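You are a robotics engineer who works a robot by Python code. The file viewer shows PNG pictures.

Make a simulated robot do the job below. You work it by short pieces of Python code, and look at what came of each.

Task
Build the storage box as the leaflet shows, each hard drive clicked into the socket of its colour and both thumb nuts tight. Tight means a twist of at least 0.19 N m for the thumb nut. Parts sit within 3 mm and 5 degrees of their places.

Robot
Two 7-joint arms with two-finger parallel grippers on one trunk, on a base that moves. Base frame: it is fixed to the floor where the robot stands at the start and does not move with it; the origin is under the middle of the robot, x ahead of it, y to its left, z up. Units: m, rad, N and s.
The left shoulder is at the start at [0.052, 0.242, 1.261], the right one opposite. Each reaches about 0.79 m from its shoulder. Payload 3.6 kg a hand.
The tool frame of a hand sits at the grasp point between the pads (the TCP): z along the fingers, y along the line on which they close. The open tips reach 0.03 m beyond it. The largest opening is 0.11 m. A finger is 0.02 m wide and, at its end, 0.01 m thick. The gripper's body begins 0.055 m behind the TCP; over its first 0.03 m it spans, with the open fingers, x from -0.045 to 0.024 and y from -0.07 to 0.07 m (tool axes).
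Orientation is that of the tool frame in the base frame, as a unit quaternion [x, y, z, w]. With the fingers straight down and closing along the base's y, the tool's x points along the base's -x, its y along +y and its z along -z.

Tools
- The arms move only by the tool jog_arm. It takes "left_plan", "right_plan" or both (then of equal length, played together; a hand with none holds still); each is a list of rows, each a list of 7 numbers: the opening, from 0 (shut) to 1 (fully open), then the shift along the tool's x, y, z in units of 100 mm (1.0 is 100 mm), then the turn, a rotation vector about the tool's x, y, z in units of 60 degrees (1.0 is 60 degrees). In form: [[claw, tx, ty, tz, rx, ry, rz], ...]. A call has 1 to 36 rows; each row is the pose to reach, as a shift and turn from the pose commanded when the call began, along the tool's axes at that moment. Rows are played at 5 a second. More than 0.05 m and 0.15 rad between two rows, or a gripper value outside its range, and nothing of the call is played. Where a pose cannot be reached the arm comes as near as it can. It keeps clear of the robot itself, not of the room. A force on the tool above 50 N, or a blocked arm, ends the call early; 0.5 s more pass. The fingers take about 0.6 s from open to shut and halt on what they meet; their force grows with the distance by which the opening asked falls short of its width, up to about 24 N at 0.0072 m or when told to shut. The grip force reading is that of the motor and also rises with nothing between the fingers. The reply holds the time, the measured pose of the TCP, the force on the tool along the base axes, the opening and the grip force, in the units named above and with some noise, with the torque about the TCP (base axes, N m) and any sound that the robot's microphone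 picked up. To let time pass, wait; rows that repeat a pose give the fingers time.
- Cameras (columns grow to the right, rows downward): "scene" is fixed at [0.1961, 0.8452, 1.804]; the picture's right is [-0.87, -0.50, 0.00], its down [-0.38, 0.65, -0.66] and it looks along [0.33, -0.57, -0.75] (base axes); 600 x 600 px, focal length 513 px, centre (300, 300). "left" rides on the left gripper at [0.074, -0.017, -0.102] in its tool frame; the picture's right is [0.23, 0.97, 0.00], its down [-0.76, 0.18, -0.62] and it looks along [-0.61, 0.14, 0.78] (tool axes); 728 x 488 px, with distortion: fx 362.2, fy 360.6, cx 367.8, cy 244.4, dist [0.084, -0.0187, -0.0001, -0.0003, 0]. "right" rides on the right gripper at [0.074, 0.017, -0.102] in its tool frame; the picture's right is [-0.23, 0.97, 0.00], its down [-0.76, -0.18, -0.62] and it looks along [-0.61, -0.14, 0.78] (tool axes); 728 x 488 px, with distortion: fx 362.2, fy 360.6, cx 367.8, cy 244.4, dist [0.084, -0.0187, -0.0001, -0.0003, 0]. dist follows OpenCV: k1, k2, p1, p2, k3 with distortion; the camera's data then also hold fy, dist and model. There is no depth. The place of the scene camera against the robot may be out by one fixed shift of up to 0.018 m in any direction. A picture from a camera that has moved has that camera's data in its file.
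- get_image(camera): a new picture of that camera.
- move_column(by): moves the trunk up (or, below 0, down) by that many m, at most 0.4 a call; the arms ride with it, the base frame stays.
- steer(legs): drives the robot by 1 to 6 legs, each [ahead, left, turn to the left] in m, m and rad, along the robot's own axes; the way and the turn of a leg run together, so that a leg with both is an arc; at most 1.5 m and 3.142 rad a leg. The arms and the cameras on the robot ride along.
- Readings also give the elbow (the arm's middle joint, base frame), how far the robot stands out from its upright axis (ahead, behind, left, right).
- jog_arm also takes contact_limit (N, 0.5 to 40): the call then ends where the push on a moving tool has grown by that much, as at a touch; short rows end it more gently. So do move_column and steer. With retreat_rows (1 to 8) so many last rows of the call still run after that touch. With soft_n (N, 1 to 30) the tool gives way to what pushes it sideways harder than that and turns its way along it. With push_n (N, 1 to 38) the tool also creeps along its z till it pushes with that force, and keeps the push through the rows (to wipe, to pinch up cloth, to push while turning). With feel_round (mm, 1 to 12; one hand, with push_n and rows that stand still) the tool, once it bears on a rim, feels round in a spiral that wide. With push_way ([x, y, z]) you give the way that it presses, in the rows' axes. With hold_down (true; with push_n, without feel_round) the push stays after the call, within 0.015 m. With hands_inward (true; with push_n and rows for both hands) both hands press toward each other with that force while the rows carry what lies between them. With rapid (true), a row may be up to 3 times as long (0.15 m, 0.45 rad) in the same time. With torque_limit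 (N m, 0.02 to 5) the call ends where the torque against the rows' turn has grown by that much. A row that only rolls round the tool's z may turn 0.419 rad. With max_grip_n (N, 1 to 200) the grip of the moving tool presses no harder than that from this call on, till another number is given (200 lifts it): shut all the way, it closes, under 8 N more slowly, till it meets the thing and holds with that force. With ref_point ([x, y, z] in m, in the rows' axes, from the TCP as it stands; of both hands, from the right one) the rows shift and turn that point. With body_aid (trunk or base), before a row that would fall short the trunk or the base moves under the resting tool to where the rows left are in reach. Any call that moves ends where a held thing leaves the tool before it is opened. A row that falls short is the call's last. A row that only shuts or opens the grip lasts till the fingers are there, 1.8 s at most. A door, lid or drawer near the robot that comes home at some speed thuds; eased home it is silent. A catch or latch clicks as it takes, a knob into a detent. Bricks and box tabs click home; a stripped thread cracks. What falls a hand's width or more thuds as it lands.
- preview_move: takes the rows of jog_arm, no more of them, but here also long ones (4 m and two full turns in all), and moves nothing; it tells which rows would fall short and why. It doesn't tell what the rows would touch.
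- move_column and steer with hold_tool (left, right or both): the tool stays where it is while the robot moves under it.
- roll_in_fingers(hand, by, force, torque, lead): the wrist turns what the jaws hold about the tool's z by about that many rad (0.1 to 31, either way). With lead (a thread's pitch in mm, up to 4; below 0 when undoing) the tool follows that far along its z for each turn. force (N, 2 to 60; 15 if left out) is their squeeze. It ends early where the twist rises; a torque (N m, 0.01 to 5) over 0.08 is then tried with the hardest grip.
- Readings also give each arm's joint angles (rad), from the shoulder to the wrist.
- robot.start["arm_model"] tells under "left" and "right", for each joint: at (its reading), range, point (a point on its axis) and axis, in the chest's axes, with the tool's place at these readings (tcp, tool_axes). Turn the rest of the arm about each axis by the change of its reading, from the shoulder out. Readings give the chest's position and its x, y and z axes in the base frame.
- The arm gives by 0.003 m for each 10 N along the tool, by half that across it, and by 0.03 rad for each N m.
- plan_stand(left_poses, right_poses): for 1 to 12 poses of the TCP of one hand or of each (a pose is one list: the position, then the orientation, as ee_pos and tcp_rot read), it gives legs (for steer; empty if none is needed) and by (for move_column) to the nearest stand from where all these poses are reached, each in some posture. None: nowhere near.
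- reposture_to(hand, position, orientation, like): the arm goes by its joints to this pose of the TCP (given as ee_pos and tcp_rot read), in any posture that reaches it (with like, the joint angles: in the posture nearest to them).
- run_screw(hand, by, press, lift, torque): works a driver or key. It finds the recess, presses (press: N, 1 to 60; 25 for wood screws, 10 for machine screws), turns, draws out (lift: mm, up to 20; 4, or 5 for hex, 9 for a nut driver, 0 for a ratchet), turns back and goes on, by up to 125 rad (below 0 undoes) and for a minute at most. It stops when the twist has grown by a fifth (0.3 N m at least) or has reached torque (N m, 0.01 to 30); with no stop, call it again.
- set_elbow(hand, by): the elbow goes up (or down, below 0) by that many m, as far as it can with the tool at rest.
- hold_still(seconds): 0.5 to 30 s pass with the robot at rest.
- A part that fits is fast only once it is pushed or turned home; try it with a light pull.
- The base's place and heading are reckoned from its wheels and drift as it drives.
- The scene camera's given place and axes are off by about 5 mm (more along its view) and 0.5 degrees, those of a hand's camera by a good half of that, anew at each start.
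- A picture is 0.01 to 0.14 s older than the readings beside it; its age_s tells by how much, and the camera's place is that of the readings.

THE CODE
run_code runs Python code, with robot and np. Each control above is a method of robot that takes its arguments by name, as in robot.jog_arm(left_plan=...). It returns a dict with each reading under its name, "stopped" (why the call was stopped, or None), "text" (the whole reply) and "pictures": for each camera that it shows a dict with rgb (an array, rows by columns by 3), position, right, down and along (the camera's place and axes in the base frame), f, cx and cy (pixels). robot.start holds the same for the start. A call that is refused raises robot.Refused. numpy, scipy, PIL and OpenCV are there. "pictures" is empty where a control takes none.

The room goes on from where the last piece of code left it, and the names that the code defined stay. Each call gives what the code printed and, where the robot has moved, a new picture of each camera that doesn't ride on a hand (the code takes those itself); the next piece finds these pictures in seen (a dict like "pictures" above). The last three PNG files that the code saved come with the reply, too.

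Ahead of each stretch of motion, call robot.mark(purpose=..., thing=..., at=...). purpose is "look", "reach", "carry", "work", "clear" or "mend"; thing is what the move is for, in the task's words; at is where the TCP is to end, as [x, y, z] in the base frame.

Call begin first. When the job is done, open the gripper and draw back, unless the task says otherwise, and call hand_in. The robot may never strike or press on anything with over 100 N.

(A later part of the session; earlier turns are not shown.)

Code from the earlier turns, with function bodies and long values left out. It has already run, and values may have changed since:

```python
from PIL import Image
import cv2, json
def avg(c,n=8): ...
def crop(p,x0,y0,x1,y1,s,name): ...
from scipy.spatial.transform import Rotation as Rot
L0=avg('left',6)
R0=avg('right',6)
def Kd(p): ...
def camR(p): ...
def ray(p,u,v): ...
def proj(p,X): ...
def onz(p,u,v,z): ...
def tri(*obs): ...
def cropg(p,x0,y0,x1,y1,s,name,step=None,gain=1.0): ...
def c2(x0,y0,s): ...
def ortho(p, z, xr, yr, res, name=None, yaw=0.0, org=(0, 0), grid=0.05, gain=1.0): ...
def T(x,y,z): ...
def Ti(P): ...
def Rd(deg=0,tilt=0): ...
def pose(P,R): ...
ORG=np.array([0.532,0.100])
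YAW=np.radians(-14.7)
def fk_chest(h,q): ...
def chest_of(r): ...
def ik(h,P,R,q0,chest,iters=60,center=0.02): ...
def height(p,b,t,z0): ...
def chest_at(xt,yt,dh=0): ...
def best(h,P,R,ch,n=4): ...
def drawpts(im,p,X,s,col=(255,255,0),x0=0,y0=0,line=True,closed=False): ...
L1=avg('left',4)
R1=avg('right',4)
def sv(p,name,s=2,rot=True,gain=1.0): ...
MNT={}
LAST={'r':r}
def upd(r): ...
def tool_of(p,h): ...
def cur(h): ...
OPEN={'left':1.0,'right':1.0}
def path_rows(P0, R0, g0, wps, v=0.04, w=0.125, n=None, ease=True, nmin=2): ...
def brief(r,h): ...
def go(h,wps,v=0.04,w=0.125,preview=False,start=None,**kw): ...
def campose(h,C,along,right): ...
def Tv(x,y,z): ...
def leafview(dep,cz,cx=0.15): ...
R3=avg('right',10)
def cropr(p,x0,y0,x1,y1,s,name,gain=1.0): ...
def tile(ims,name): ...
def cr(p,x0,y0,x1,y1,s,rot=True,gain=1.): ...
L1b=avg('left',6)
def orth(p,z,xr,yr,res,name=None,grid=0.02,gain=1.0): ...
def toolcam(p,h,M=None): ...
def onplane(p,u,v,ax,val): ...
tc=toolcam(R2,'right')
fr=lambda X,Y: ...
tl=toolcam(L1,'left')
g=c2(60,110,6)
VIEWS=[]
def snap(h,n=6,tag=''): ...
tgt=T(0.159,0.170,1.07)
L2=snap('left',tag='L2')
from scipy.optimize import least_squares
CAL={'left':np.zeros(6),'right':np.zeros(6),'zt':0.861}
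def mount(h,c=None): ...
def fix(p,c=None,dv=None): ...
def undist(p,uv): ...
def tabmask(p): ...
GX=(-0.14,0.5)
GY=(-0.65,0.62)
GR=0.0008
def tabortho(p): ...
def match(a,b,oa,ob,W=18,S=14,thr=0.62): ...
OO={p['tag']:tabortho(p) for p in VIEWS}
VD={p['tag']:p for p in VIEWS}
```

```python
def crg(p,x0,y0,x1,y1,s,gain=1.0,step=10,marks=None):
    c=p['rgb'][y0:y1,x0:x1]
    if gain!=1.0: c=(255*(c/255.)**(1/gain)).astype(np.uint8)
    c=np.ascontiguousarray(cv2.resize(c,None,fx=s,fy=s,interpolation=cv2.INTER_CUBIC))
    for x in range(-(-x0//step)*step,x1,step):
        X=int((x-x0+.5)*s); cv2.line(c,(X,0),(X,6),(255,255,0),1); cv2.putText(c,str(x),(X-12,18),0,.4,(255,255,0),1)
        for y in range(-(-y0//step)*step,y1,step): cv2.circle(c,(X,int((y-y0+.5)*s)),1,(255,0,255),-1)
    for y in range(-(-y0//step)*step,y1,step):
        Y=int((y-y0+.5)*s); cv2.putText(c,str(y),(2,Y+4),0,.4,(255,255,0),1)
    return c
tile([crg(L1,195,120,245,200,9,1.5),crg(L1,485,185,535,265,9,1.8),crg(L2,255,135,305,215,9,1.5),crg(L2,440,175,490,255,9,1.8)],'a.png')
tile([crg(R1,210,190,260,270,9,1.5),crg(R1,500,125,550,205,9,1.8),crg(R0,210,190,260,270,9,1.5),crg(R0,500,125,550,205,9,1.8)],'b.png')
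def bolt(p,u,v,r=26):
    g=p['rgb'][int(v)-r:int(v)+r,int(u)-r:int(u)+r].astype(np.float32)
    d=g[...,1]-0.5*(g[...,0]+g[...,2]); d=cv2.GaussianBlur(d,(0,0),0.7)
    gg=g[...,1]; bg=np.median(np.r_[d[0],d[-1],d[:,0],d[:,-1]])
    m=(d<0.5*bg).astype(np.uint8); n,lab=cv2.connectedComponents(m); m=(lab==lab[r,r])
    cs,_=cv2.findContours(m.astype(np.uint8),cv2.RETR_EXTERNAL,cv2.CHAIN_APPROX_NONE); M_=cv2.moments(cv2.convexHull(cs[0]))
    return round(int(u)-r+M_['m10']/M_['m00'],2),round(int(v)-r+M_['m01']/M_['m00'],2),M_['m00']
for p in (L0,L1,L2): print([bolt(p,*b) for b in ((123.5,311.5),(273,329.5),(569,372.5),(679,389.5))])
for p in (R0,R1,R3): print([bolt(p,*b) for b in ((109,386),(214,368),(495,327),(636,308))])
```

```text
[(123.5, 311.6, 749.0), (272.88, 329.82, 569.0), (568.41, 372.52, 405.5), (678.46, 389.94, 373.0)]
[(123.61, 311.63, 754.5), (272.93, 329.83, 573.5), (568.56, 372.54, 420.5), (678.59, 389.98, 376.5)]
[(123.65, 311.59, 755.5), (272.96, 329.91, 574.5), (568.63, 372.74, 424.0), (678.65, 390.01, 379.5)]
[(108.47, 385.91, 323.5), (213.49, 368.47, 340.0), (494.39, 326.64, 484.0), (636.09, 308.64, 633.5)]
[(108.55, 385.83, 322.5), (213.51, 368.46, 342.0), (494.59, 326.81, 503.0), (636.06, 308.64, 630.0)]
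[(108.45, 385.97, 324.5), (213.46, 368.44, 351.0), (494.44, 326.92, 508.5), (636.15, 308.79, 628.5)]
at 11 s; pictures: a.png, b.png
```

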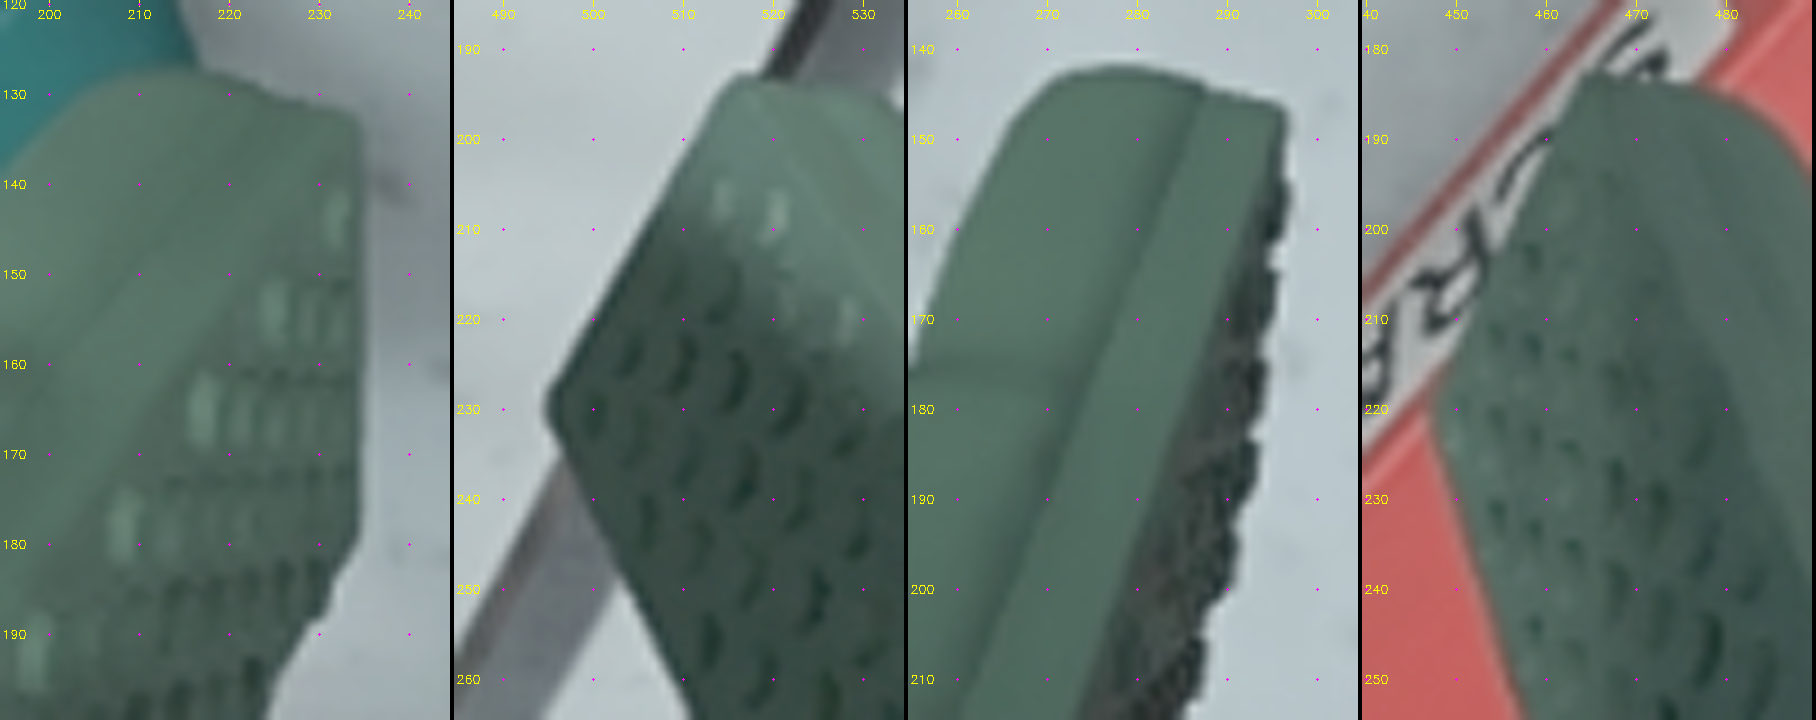

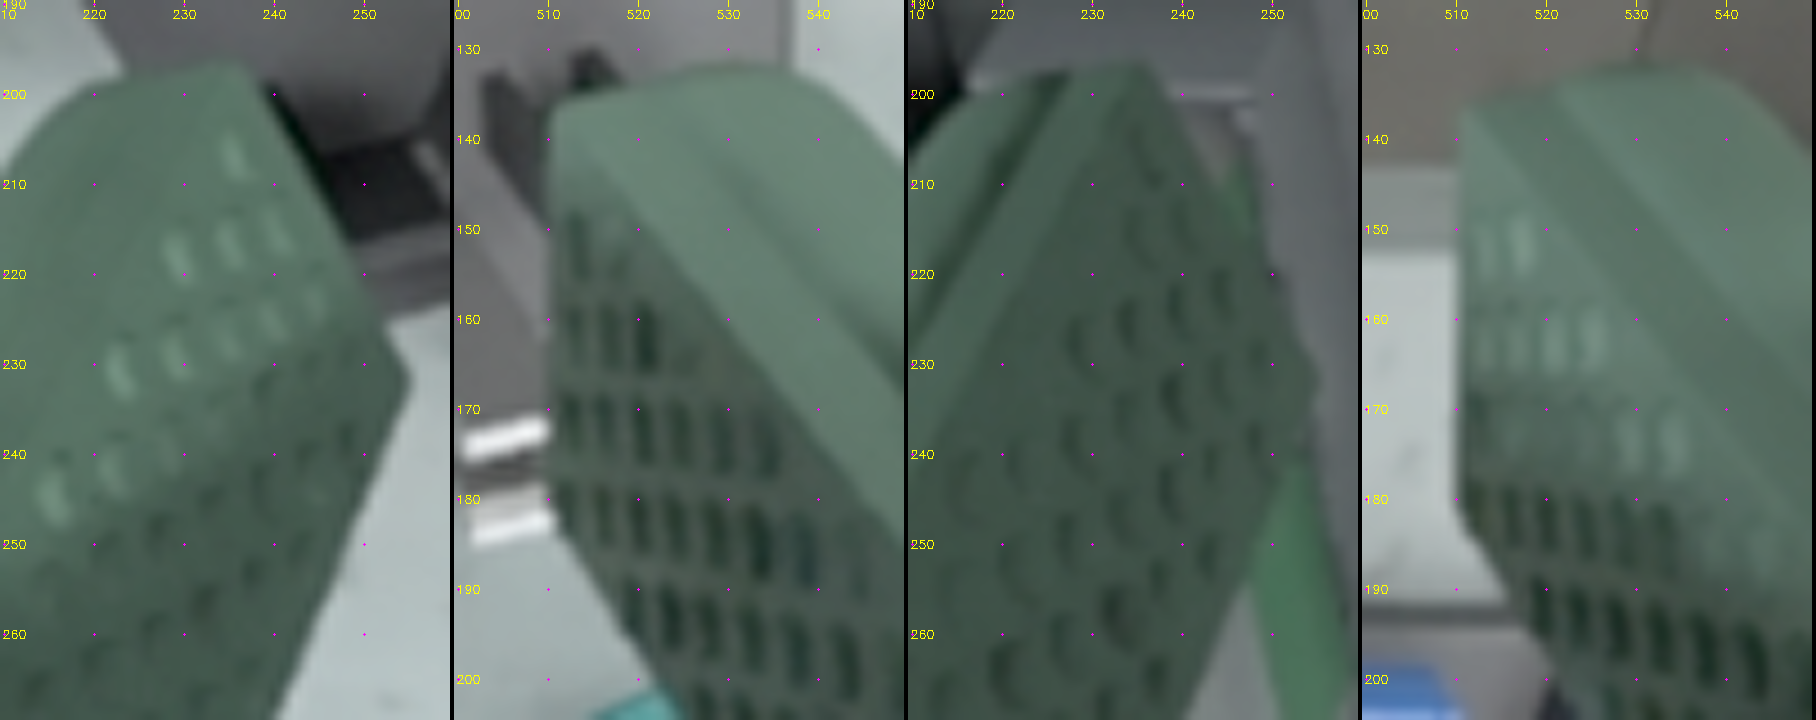

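```python
GF=[] # (hand, kind, sign, w, u, v)
GF+=[('left','f',-1,.1099,234.7,132.8),('left','b',-1,.1099,234.6,180),('left','f',1,.1099,515.8,192.6),('left','b',1,.1099,494.2,229.7),
     ('left','f',-1,.0653,296.8,146.2),('left','f',1,.0653,464.3,182.2),('left','b',1,.0653,446.5,220.7),
     ('right','f',-1,.1098,236.2,196.0),('right','b',-1,.1098,255.2,231.8),('right','f',1,.1098,510.2,136.3),('right','b',1,.1098,509.8,181.3)]
for h,bs in (('left',[(123.6,311.6),(272.93,329.85),(568.55,372.6),(678.57,390.0)]),('right',[(108.5,385.9),(213.49,368.46),(494.47,326.8),(636.1,308.7)])):
    for (k,s),b in zip((('B1',-1),('B2',-1),('B2',1),('B1',1)),bs): GF.append((h,k,s,0,*b))
G0=np.array([0.009,0.03,0.0003,0.024,-0.064,0.045,0.025]); GS=np.array([0.002,0.0003,0.0005,0.003,0.005,0.01,0.01]); CAL['g']=G0.copy()
PAIRS={}; PTS={}
def addpairs(tag,others=None,mx=40):
    VD.update({p['tag']:p for p in VIEWS}); OO[tag]=tabortho(VD[tag]); n={}
    for o in (others or list(OO)):
        if o==tag or (tag,o) in PAIRS: continue
        m=match(VD[o],VD[tag],OO[o],OO[tag])
        if len(m)>=3:
            med=np.median(m[:,5:7],0); m=m[np.linalg.norm(m[:,5:7]-med,axis=1)<4]
            if len(m)>mx: m=m[np.linspace(0,len(m)-1,mx).astype(int)]
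            if len(m)>=3: PAIRS[(o,tag)]=(undist(VD[o],m[:,:2]),undist(VD[tag],m[:,2:4])); n[o]=len(m)
    return n
SP,SR=0.0007,np.radians(0.08)
def bundle(free=None,verbose=True,cal=True):
    tags=[t for t in VD if (free is None or t in free)]
    names=[k for k in PTS if len(PTS[k])>=2]
    def unpack(x):
        cl,cr_,zt,g=(x[:6],x[6:12],x[12],x[13:20]) if cal else (CAL['left'],CAL['right'],CAL['zt'],CAL['g'])
        o=20 if cal else 0
        return {'left':cl,'right':cr_},zt,g,{t:x[o+6*i:o+6+6*i] for i,t in enumerate(tags)}
    for p in VD.values():
        if 'tool' not in p: p['tool']=tool_of(p,p['hand'])
        if 'toolM' not in p: p['toolM']=p['tool'][1].as_matrix()
    PU={k:[(t,undist(VD[t],[uv])[0]) for t,uv in PTS[k].items()] for k in names}
    GU=[undist(L1,[f[4:]])[0] for f in GF]
    def res(x,parts=False):
        C,zt,g,DV=unpack(x); Mo={h:mount(h,C[h]) for h in C}; cam={}
        for t,p in VD.items():
            dv=DV.get(t,p.get('dv',np.zeros(6))); Rt=cv2.Rodrigues(np.array(dv[3:]))[0]@p['toolM']; Rm,tm=Mo[p['hand']]
            cam[t]=(p['tool'][0]+dv[:3]+Rt@tm,Rt@Rm)
        R_={}
        for (a,b),(xa,xb) in PAIRS.items():
            if a not in DV and b not in DV and not cal: continue
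            (oa,Ra),(ob,Rb)=cam[a],cam[b]; da=xa@Ra.T; db=xb@Rb.T
            sa=(zt-oa[2])/da[:,2]; sb=(zt-ob[2])/db[:,2]
            e=((oa+da*sa[:,None])-(ob+db*sb[:,None]))[:,:2]/(np.hypot(sa,sb)/362*0.35)[:,None]
            e=e/np.sqrt(1+(e**2).sum(1,keepdims=True)/6); R_[(a,b)]=e.ravel()
        for k in names:
            A=np.zeros((3,3));bb=np.zeros(3)
            for t,xu in PU[k]:
                o,Rc=cam[t]; d=Rc@xu; d=d/np.linalg.norm(d); Q=np.eye(3)-np.outer(d,d); A+=Q; bb+=Q@o
            X=np.linalg.solve(A,bb); e=[]
            for t,xu in PU[k]:
                o,Rc=cam[t]; c=(X-o)@Rc; e+=list((c[:2]/c[2]-xu[:2])*362/0.5)
            e=np.array(e); R_[k]=e/np.sqrt(1+e**2/9)
        R_['dv']=np.concatenate([DV[t]/np.r_[[SP]*3,[SR]*3]/VD[t].get('sig',1.) for t in tags])
        if cal:
            e=[]
            for (h,k,s,w,u,v),xu in zip(GF,GU):
                X={'f':(g[0],s*(w/2+g[2]),g[1]),'b':(-g[0],s*(w/2+g[2]),g[1]),'B1':(g[3],s*g[5],g[4]),'B2':(g[3],s*g[6],g[4])}[k]
                c=(np.array(X)-Mo[h][1])@Mo[h][0]; e+=list((c[:2]/c[2]-xu[:2])*362/0.5)
            R_['grip']=np.array(e); R_['g']=(g-G0)/GS
            R_['mnt']=np.concatenate([C[h]/np.r_[[0.004]*3,[np.radians(0.35)]*3] for h in C])
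        return R_ if parts else np.concatenate(list(R_.values()))
    x0=np.concatenate(([CAL['left'],CAL['right'],[CAL['zt']],CAL['g']] if cal else [])+[VD[t].get('dv',np.zeros(6)) for t in tags])
    s=least_squares(res,x0,x_scale=1e-3,method='lm',max_nfev=12*(len(x0)+1),diff_step=None)
    C,zt,g,DV=unpack(s.x)
    if cal: CAL.update(left=C['left'].copy(),right=C['right'].copy(),zt=float(zt),g=g.copy())
    for t in tags: VD[t]['dv']=DV[t].copy()
    if verbose:
        sd=np.sqrt(np.diag(np.linalg.inv(s.jac.T@s.jac))); u=np.r_[[1000]*3,[57.3]*3]
        if cal:
            print('left',(C['left']*u).round(2),'sd',(sd[:6]*u).round(2)); print('right',(C['right']*u).round(2),'sd',(sd[6:12]*u).round(2)); print('zt %.4f sd %.4f'%(zt,sd[12]),'g',(g*1000).round(2))
        for i,t in enumerate(tags):
            if verbose==2 or i>=len(tags)-6: o=(20 if cal else 0)+6*i; print(' ',t,(DV[t]*u).round(2),'sd',(sd[o:o+6]*u).round(2))
        R_=res(s.x,True); print({k:round(float(np.sqrt((v**2).mean())),2) for k,v in R_.items() if verbose==2 or np.sqrt((v**2).mean())>1.1 or k in('dv','grip')})
for t in list(VD): print(t,addpairs(t))
bundle(verbose=2)
```

```text
L1 {'L1b': 40, 'R1': 40, 'L2': 33}
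L1b {'R1': 40, 'L2': 35}
R1 {'L2': 40}
L2 {}
left [-3.51 -4.51  1.89 -0.42  0.01 -0.06] sd [0.41 0.22 0.68 0.06 0.09 0.06]
right [ 0.74 -1.31 -0.81 -0.18 -0.15  0.04] sd [0.44 0.18 0.69 0.05 0.1  0.07]
zt 0.8618 sd 0.0013 g [  9.7   29.99   0.82  23.   -64.18  45.73  25.1 ]
  L1 [ 0.24 -0.5  -0.06 -0.07  0.05 -0.01] sd [0.46 0.47 0.46 0.05 0.06 0.05]
  L1b [ 0.18  0.42  0.38  0.02 -0.06  0.03] sd [0.46 0.47 0.46 0.05 0.06 0.05]
  R1 [-0.3   0.27 -0.5  -0.    0.   -0.01] sd [0.57 0.57 0.51 0.06 0.07 0.07]
  L2 [-0.12 -0.19  0.18  0.01 -0.01  0.03] sd [0.57 0.47 0.52 0.07 0.07 0.05]
{('L1b', 'L1'): 0.28, ('R1', 'L1'): 0.36, ('L2', 'L1'): 0.37, ('R1', 'L1b'): 0.37, ('L2', 'L1b'): 0.35, ('L2', 'R1'): 0.26, 'dv': 0.43, 'grip': 0.41, 'g': 0.43, 'mnt': 0.6}
at 11 s; pictures: none, as the robot has not moved
```

```python
def F(t): return fix(VD[t]) if isinstance(t,str) else fix(t)
def tz(t,u,v,z): return (Ti(onz(F(t),u,v,z))*1000).round(1)
def tt(*obs):
    X,e=tri(*[(F(t),u,v) for t,u,v in obs]); return (Ti(X)*1000).round(1),e
tile([crg(R1,175,105,290,245,8,2.0),crg(L2,0,215,160,300,6,1.8)],'a.png')
tile([crg(L2,335,0,430,200,6,1.0),crg(L2,70,0,295,115,5,1.3)],'b.png')
tile([crg(R1,455,0,560,195,7,1.8),crg(L1b,20,0,180,100,7,1.8)],'c.png')
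```

```text
at 11 s; pictures: a.png, b.png, c.png
```

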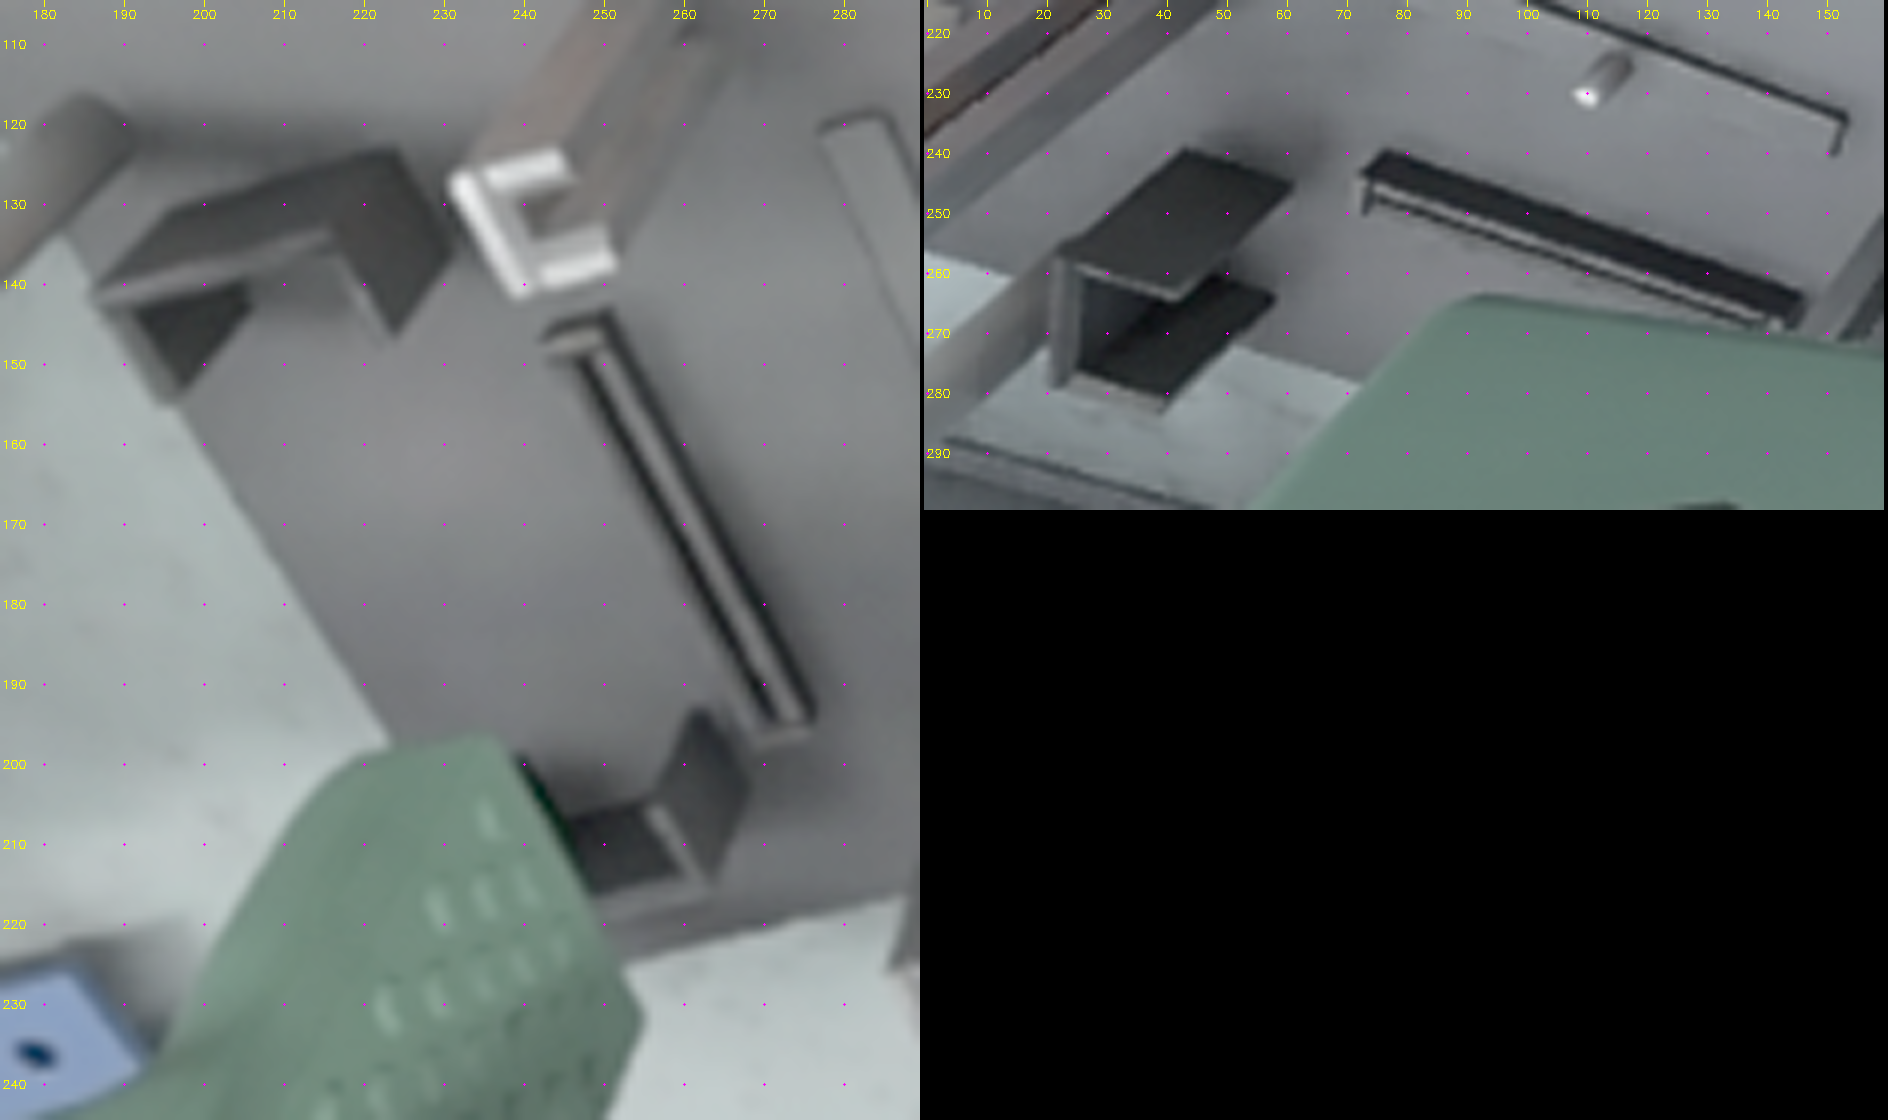

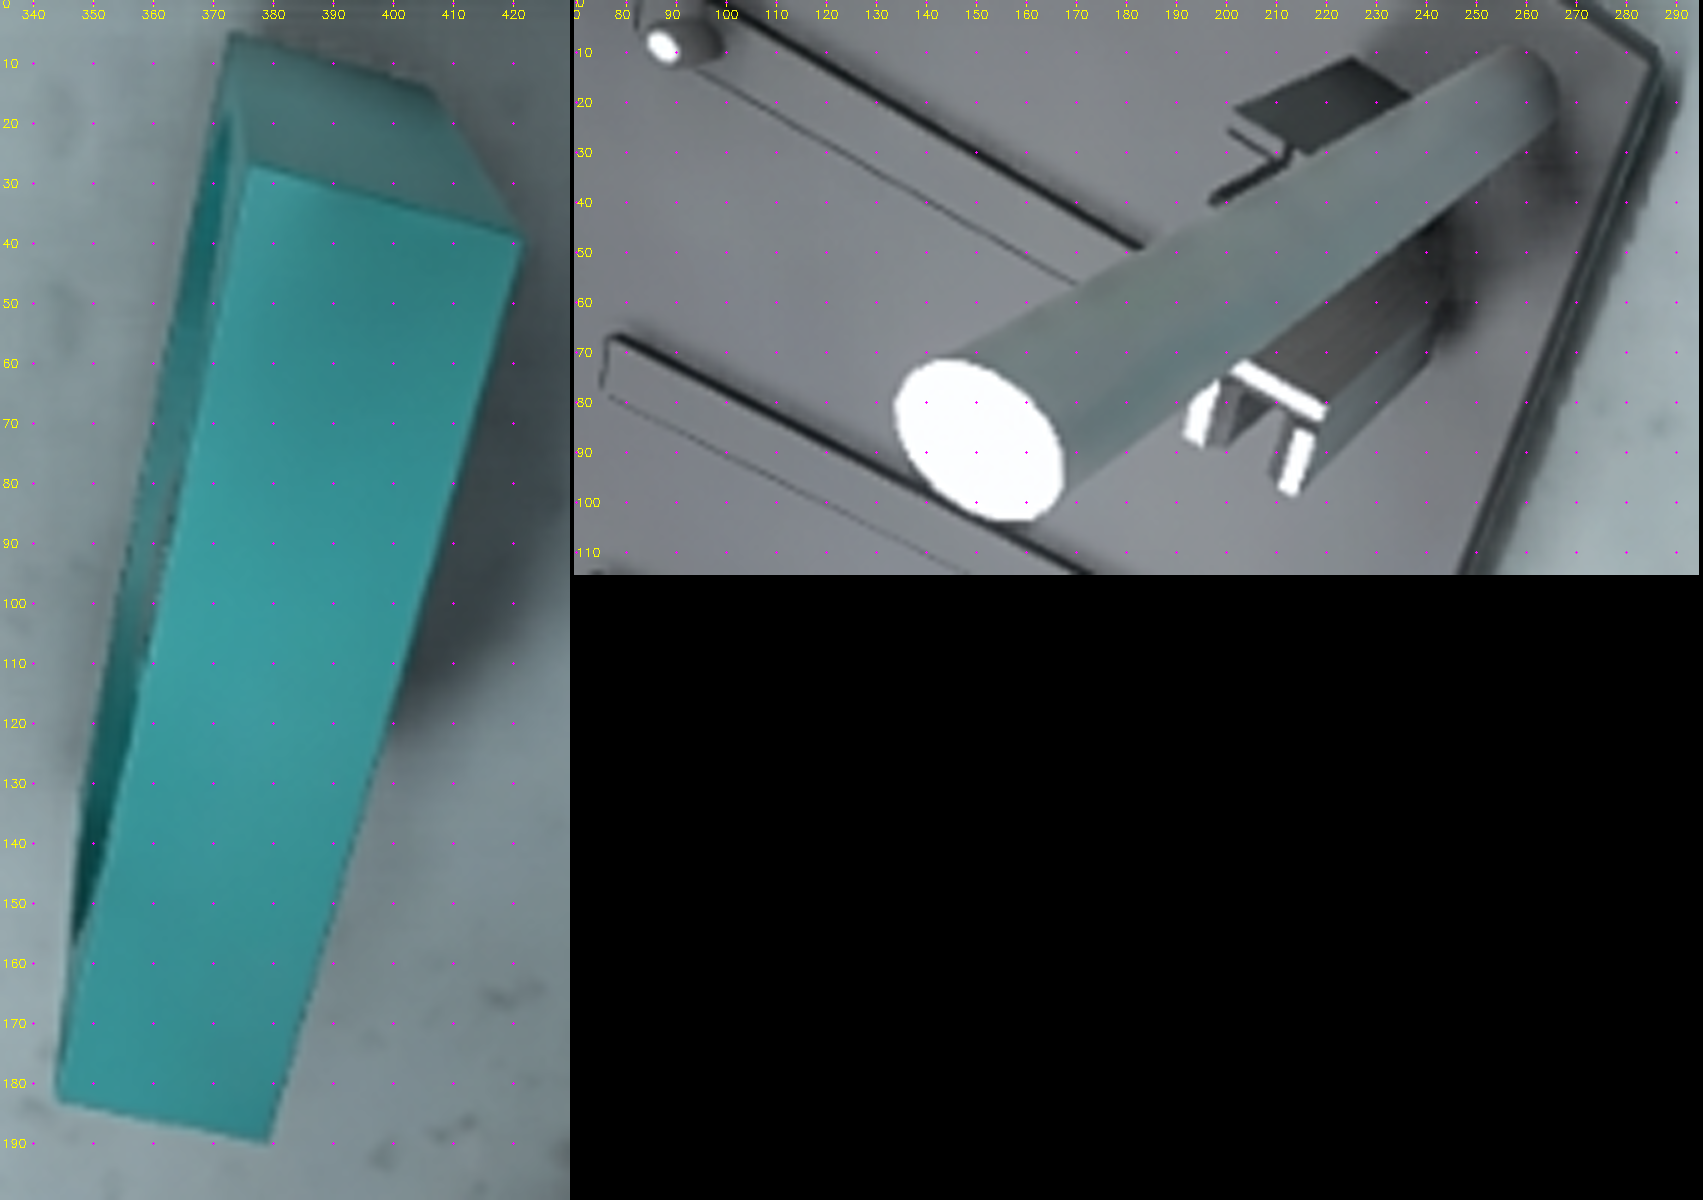

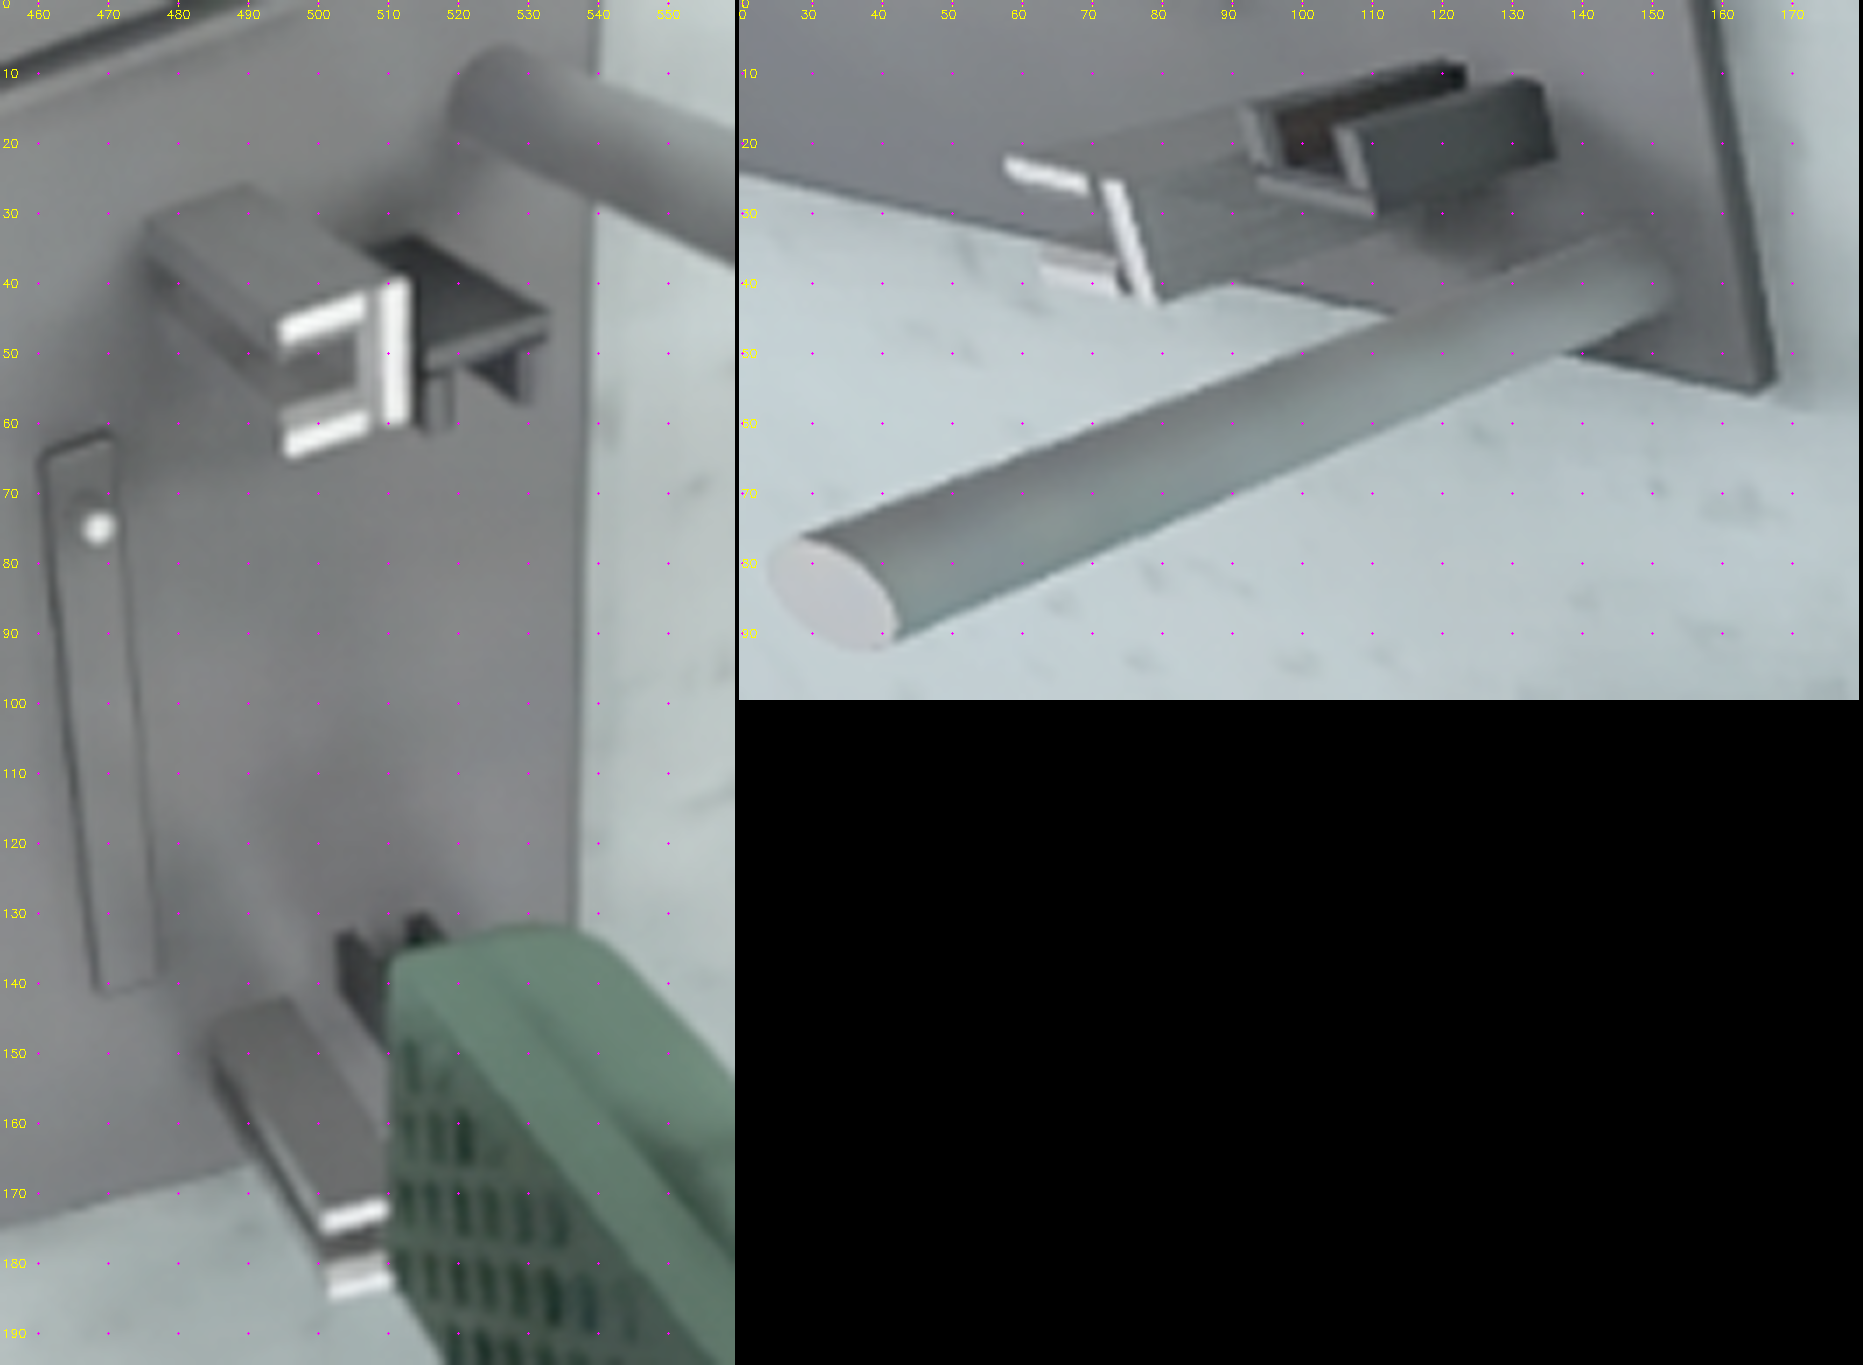

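```python
print('pinL',tt(('R1',468.5,75),('L2',87.3,9)))
print('pinR',tt(('R1',297.3,163.3),('L2',109.8,230.3)))
print('post BL',tt(('L1b',33,84.2),('L2',150.6,87.6)))
print('fan ch near, outer top corner',tt(('R1',215.2,132.3),('L2',22.5,255.2)), tt(('R1',185.8,141.3),('L2',20.3,278.7)))
print('fan ch near, flange end top',tt(('R1',223.7,146.8),('L2',42.8,263.2)),'bottom',tt(('R1',231.3,136.5),('L2',61.3,245.3)),tt(('R1',224.2,122.8),('L2',43,239.2)))
print('fan top',tt(('L1',*g(715,175)),('L2',376,26.8)),tt(('L1',*g(165,240)),('L2',343.6,182.8)),tt(('L1',*g(257,376)),('L2',379.3,189.8)))
for z in (0.954,):
    C=np.array([tz('L2',*q,z) for q in ((376,26.8),(421.8,39.3),(379.3,189.8),(343.6,182.8))]); print(C,C.mean(0),np.linalg.norm(C[0]-C[1]),np.linalg.norm(C[0]-C[3]),np.degrees(np.arctan2(*( (C[0]+C[1]-C[2]-C[3])[[1,0]]))))
print('fan bottom',tz('L2',372.8,4.7,CAL['zt']),tz('L2',405.8,13.7,CAL['zt']))
orth(F('R1'),0.896,(-0.06,0.10),(-0.19,-0.06),0.00015,'a.png',grid=0.01,gain=2)
```

```text
pinL (array([-17.7, 111.5, 886.8]), [0.2, 0.2])
pinR (array([ 17.6, -69. , 887.3]), [0.1, 0.1])
post BL (array([  72.2,  162.2, 1038.9]), [0.0, 0.0])
fan ch near, outer top corner (array([ -37.9, -125.5,  900. ]), [0.7, 0.7]) (array([ -37.2, -156.1,  902.2]), [0.1, 0.1])
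fan ch near, flange end top (array([ -22.6, -126. ,  900.5]), [0.3, 0.3]) bottom (array([ -22.6, -125.9,  874.5]), [0.2, 0.2]) (array([ -37.1, -125. ,  875.1]), [0.2, 0.2])
fan top (array([135.3, 207.6, 951.8]), [0.1, 0.1]) (array([163.8, 120.8, 952.4]), [0.1, 0.1]) (array([187.2, 128.6, 952.7]), [0.2, 0.2])
[[135.2 207.9 954. ]
 [158.5 215.5 954. ]
 [186.9 129.4 954. ]
 [163.4 121.6 954. ]] [161.  168.6 954. ] 24.50816190578152 90.79058321213716 108.1753322191998
fan bottom [135.2 207.9 861.8] [158.  215.5 861.8]
at 11 s; pictures: a.png
```

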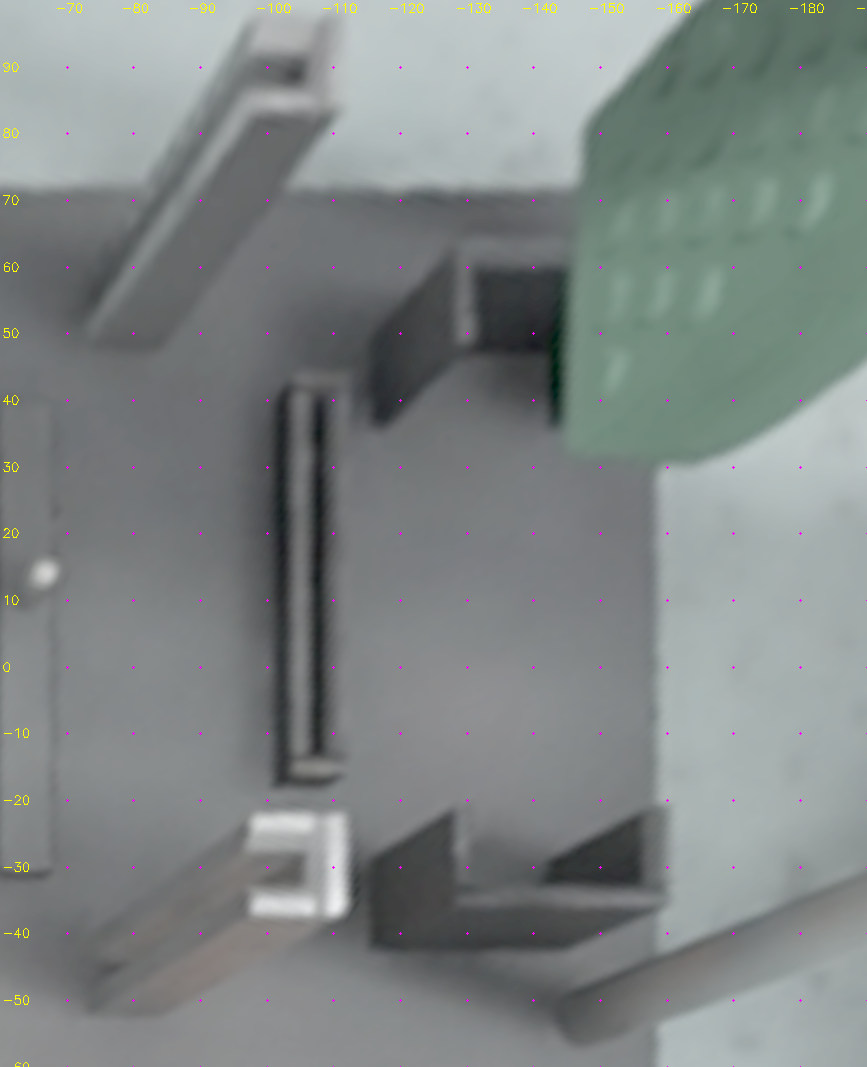

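```python
PTS['pinL']={'R1':(468.5,75),'L2':(87.3,9)}
PTS['pinR']={'R1':(297.3,163.3),'L2':(109.8,230.3)}
PTS['postBL']={'L1b':(33,84.2),'L2':(150.6,87.6)}
PTS['fan1']={'L1':g(715,175),'L2':(376,26.8)}
PTS['fan2']={'L1':g(165,240),'L2':(343.6,182.8)}
PTS['fan3']={'L1':g(257,376),'L2':(379.3,189.8)}
bundle()
for k in PTS: print(k,tt(*[(t,*uv) for t,uv in PTS[k].items()]))
tile([orth(F('R1'),0.901,(-0.06,0.10),(-0.18,-0.06),0.00015,None,grid=0.01,gain=2),orth(F('L2'),0.901,(-0.06,0.10),(-0.18,-0.06),0.00015,None,grid=0.01,gain=2)],'a.png')
orth(F('R1'),0.873,(-0.11,0.11),(-0.19,0.19),0.0002,'b.png',grid=0.01,gain=1.8)
```

```text
left [-3.51 -4.54  1.91 -0.42  0.01 -0.07] sd [0.39 0.21 0.68 0.05 0.08 0.06]
right [ 0.74 -1.29 -0.79 -0.17 -0.16  0.05] sd [0.41 0.18 0.69 0.05 0.09 0.07]
zt 0.8617 sd 0.0013 g [  9.7   29.99   0.81  22.97 -64.15  45.76  25.11]
  L1 [ 0.26 -0.5  -0.04 -0.07  0.05 -0.01] sd [0.45 0.47 0.46 0.05 0.06 0.05]
  L1b [ 0.18  0.41  0.41  0.02 -0.05  0.02] sd [0.45 0.47 0.45 0.05 0.06 0.05]
  R1 [-0.32  0.34 -0.5  -0.01  0.   -0.01] sd [0.56 0.56 0.51 0.06 0.07 0.07]
  L2 [-0.12 -0.25  0.13  0.01 -0.01  0.04] sd [0.55 0.46 0.5  0.07 0.07 0.05]
{'dv': 0.44, 'grip': 0.41}
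pinL (array([-17.5, 111.4, 886.7]), [0.1, 0.1])
pinR (array([ 17.7, -69.2, 887.2]), [0.1, 0.1])
postBL (array([  72.3,  162.2, 1038.9]), [0.0, 0.0])
fan1 (array([135.4, 207.5, 951.8]), [0.1, 0.1])
fan2 (array([163.9, 120.8, 952.4]), [0.1, 0.1])
fan3 (array([187.3, 128.6, 952.7]), [0.1, 0.1])
at 11 s; pictures: a.png, b.png
```

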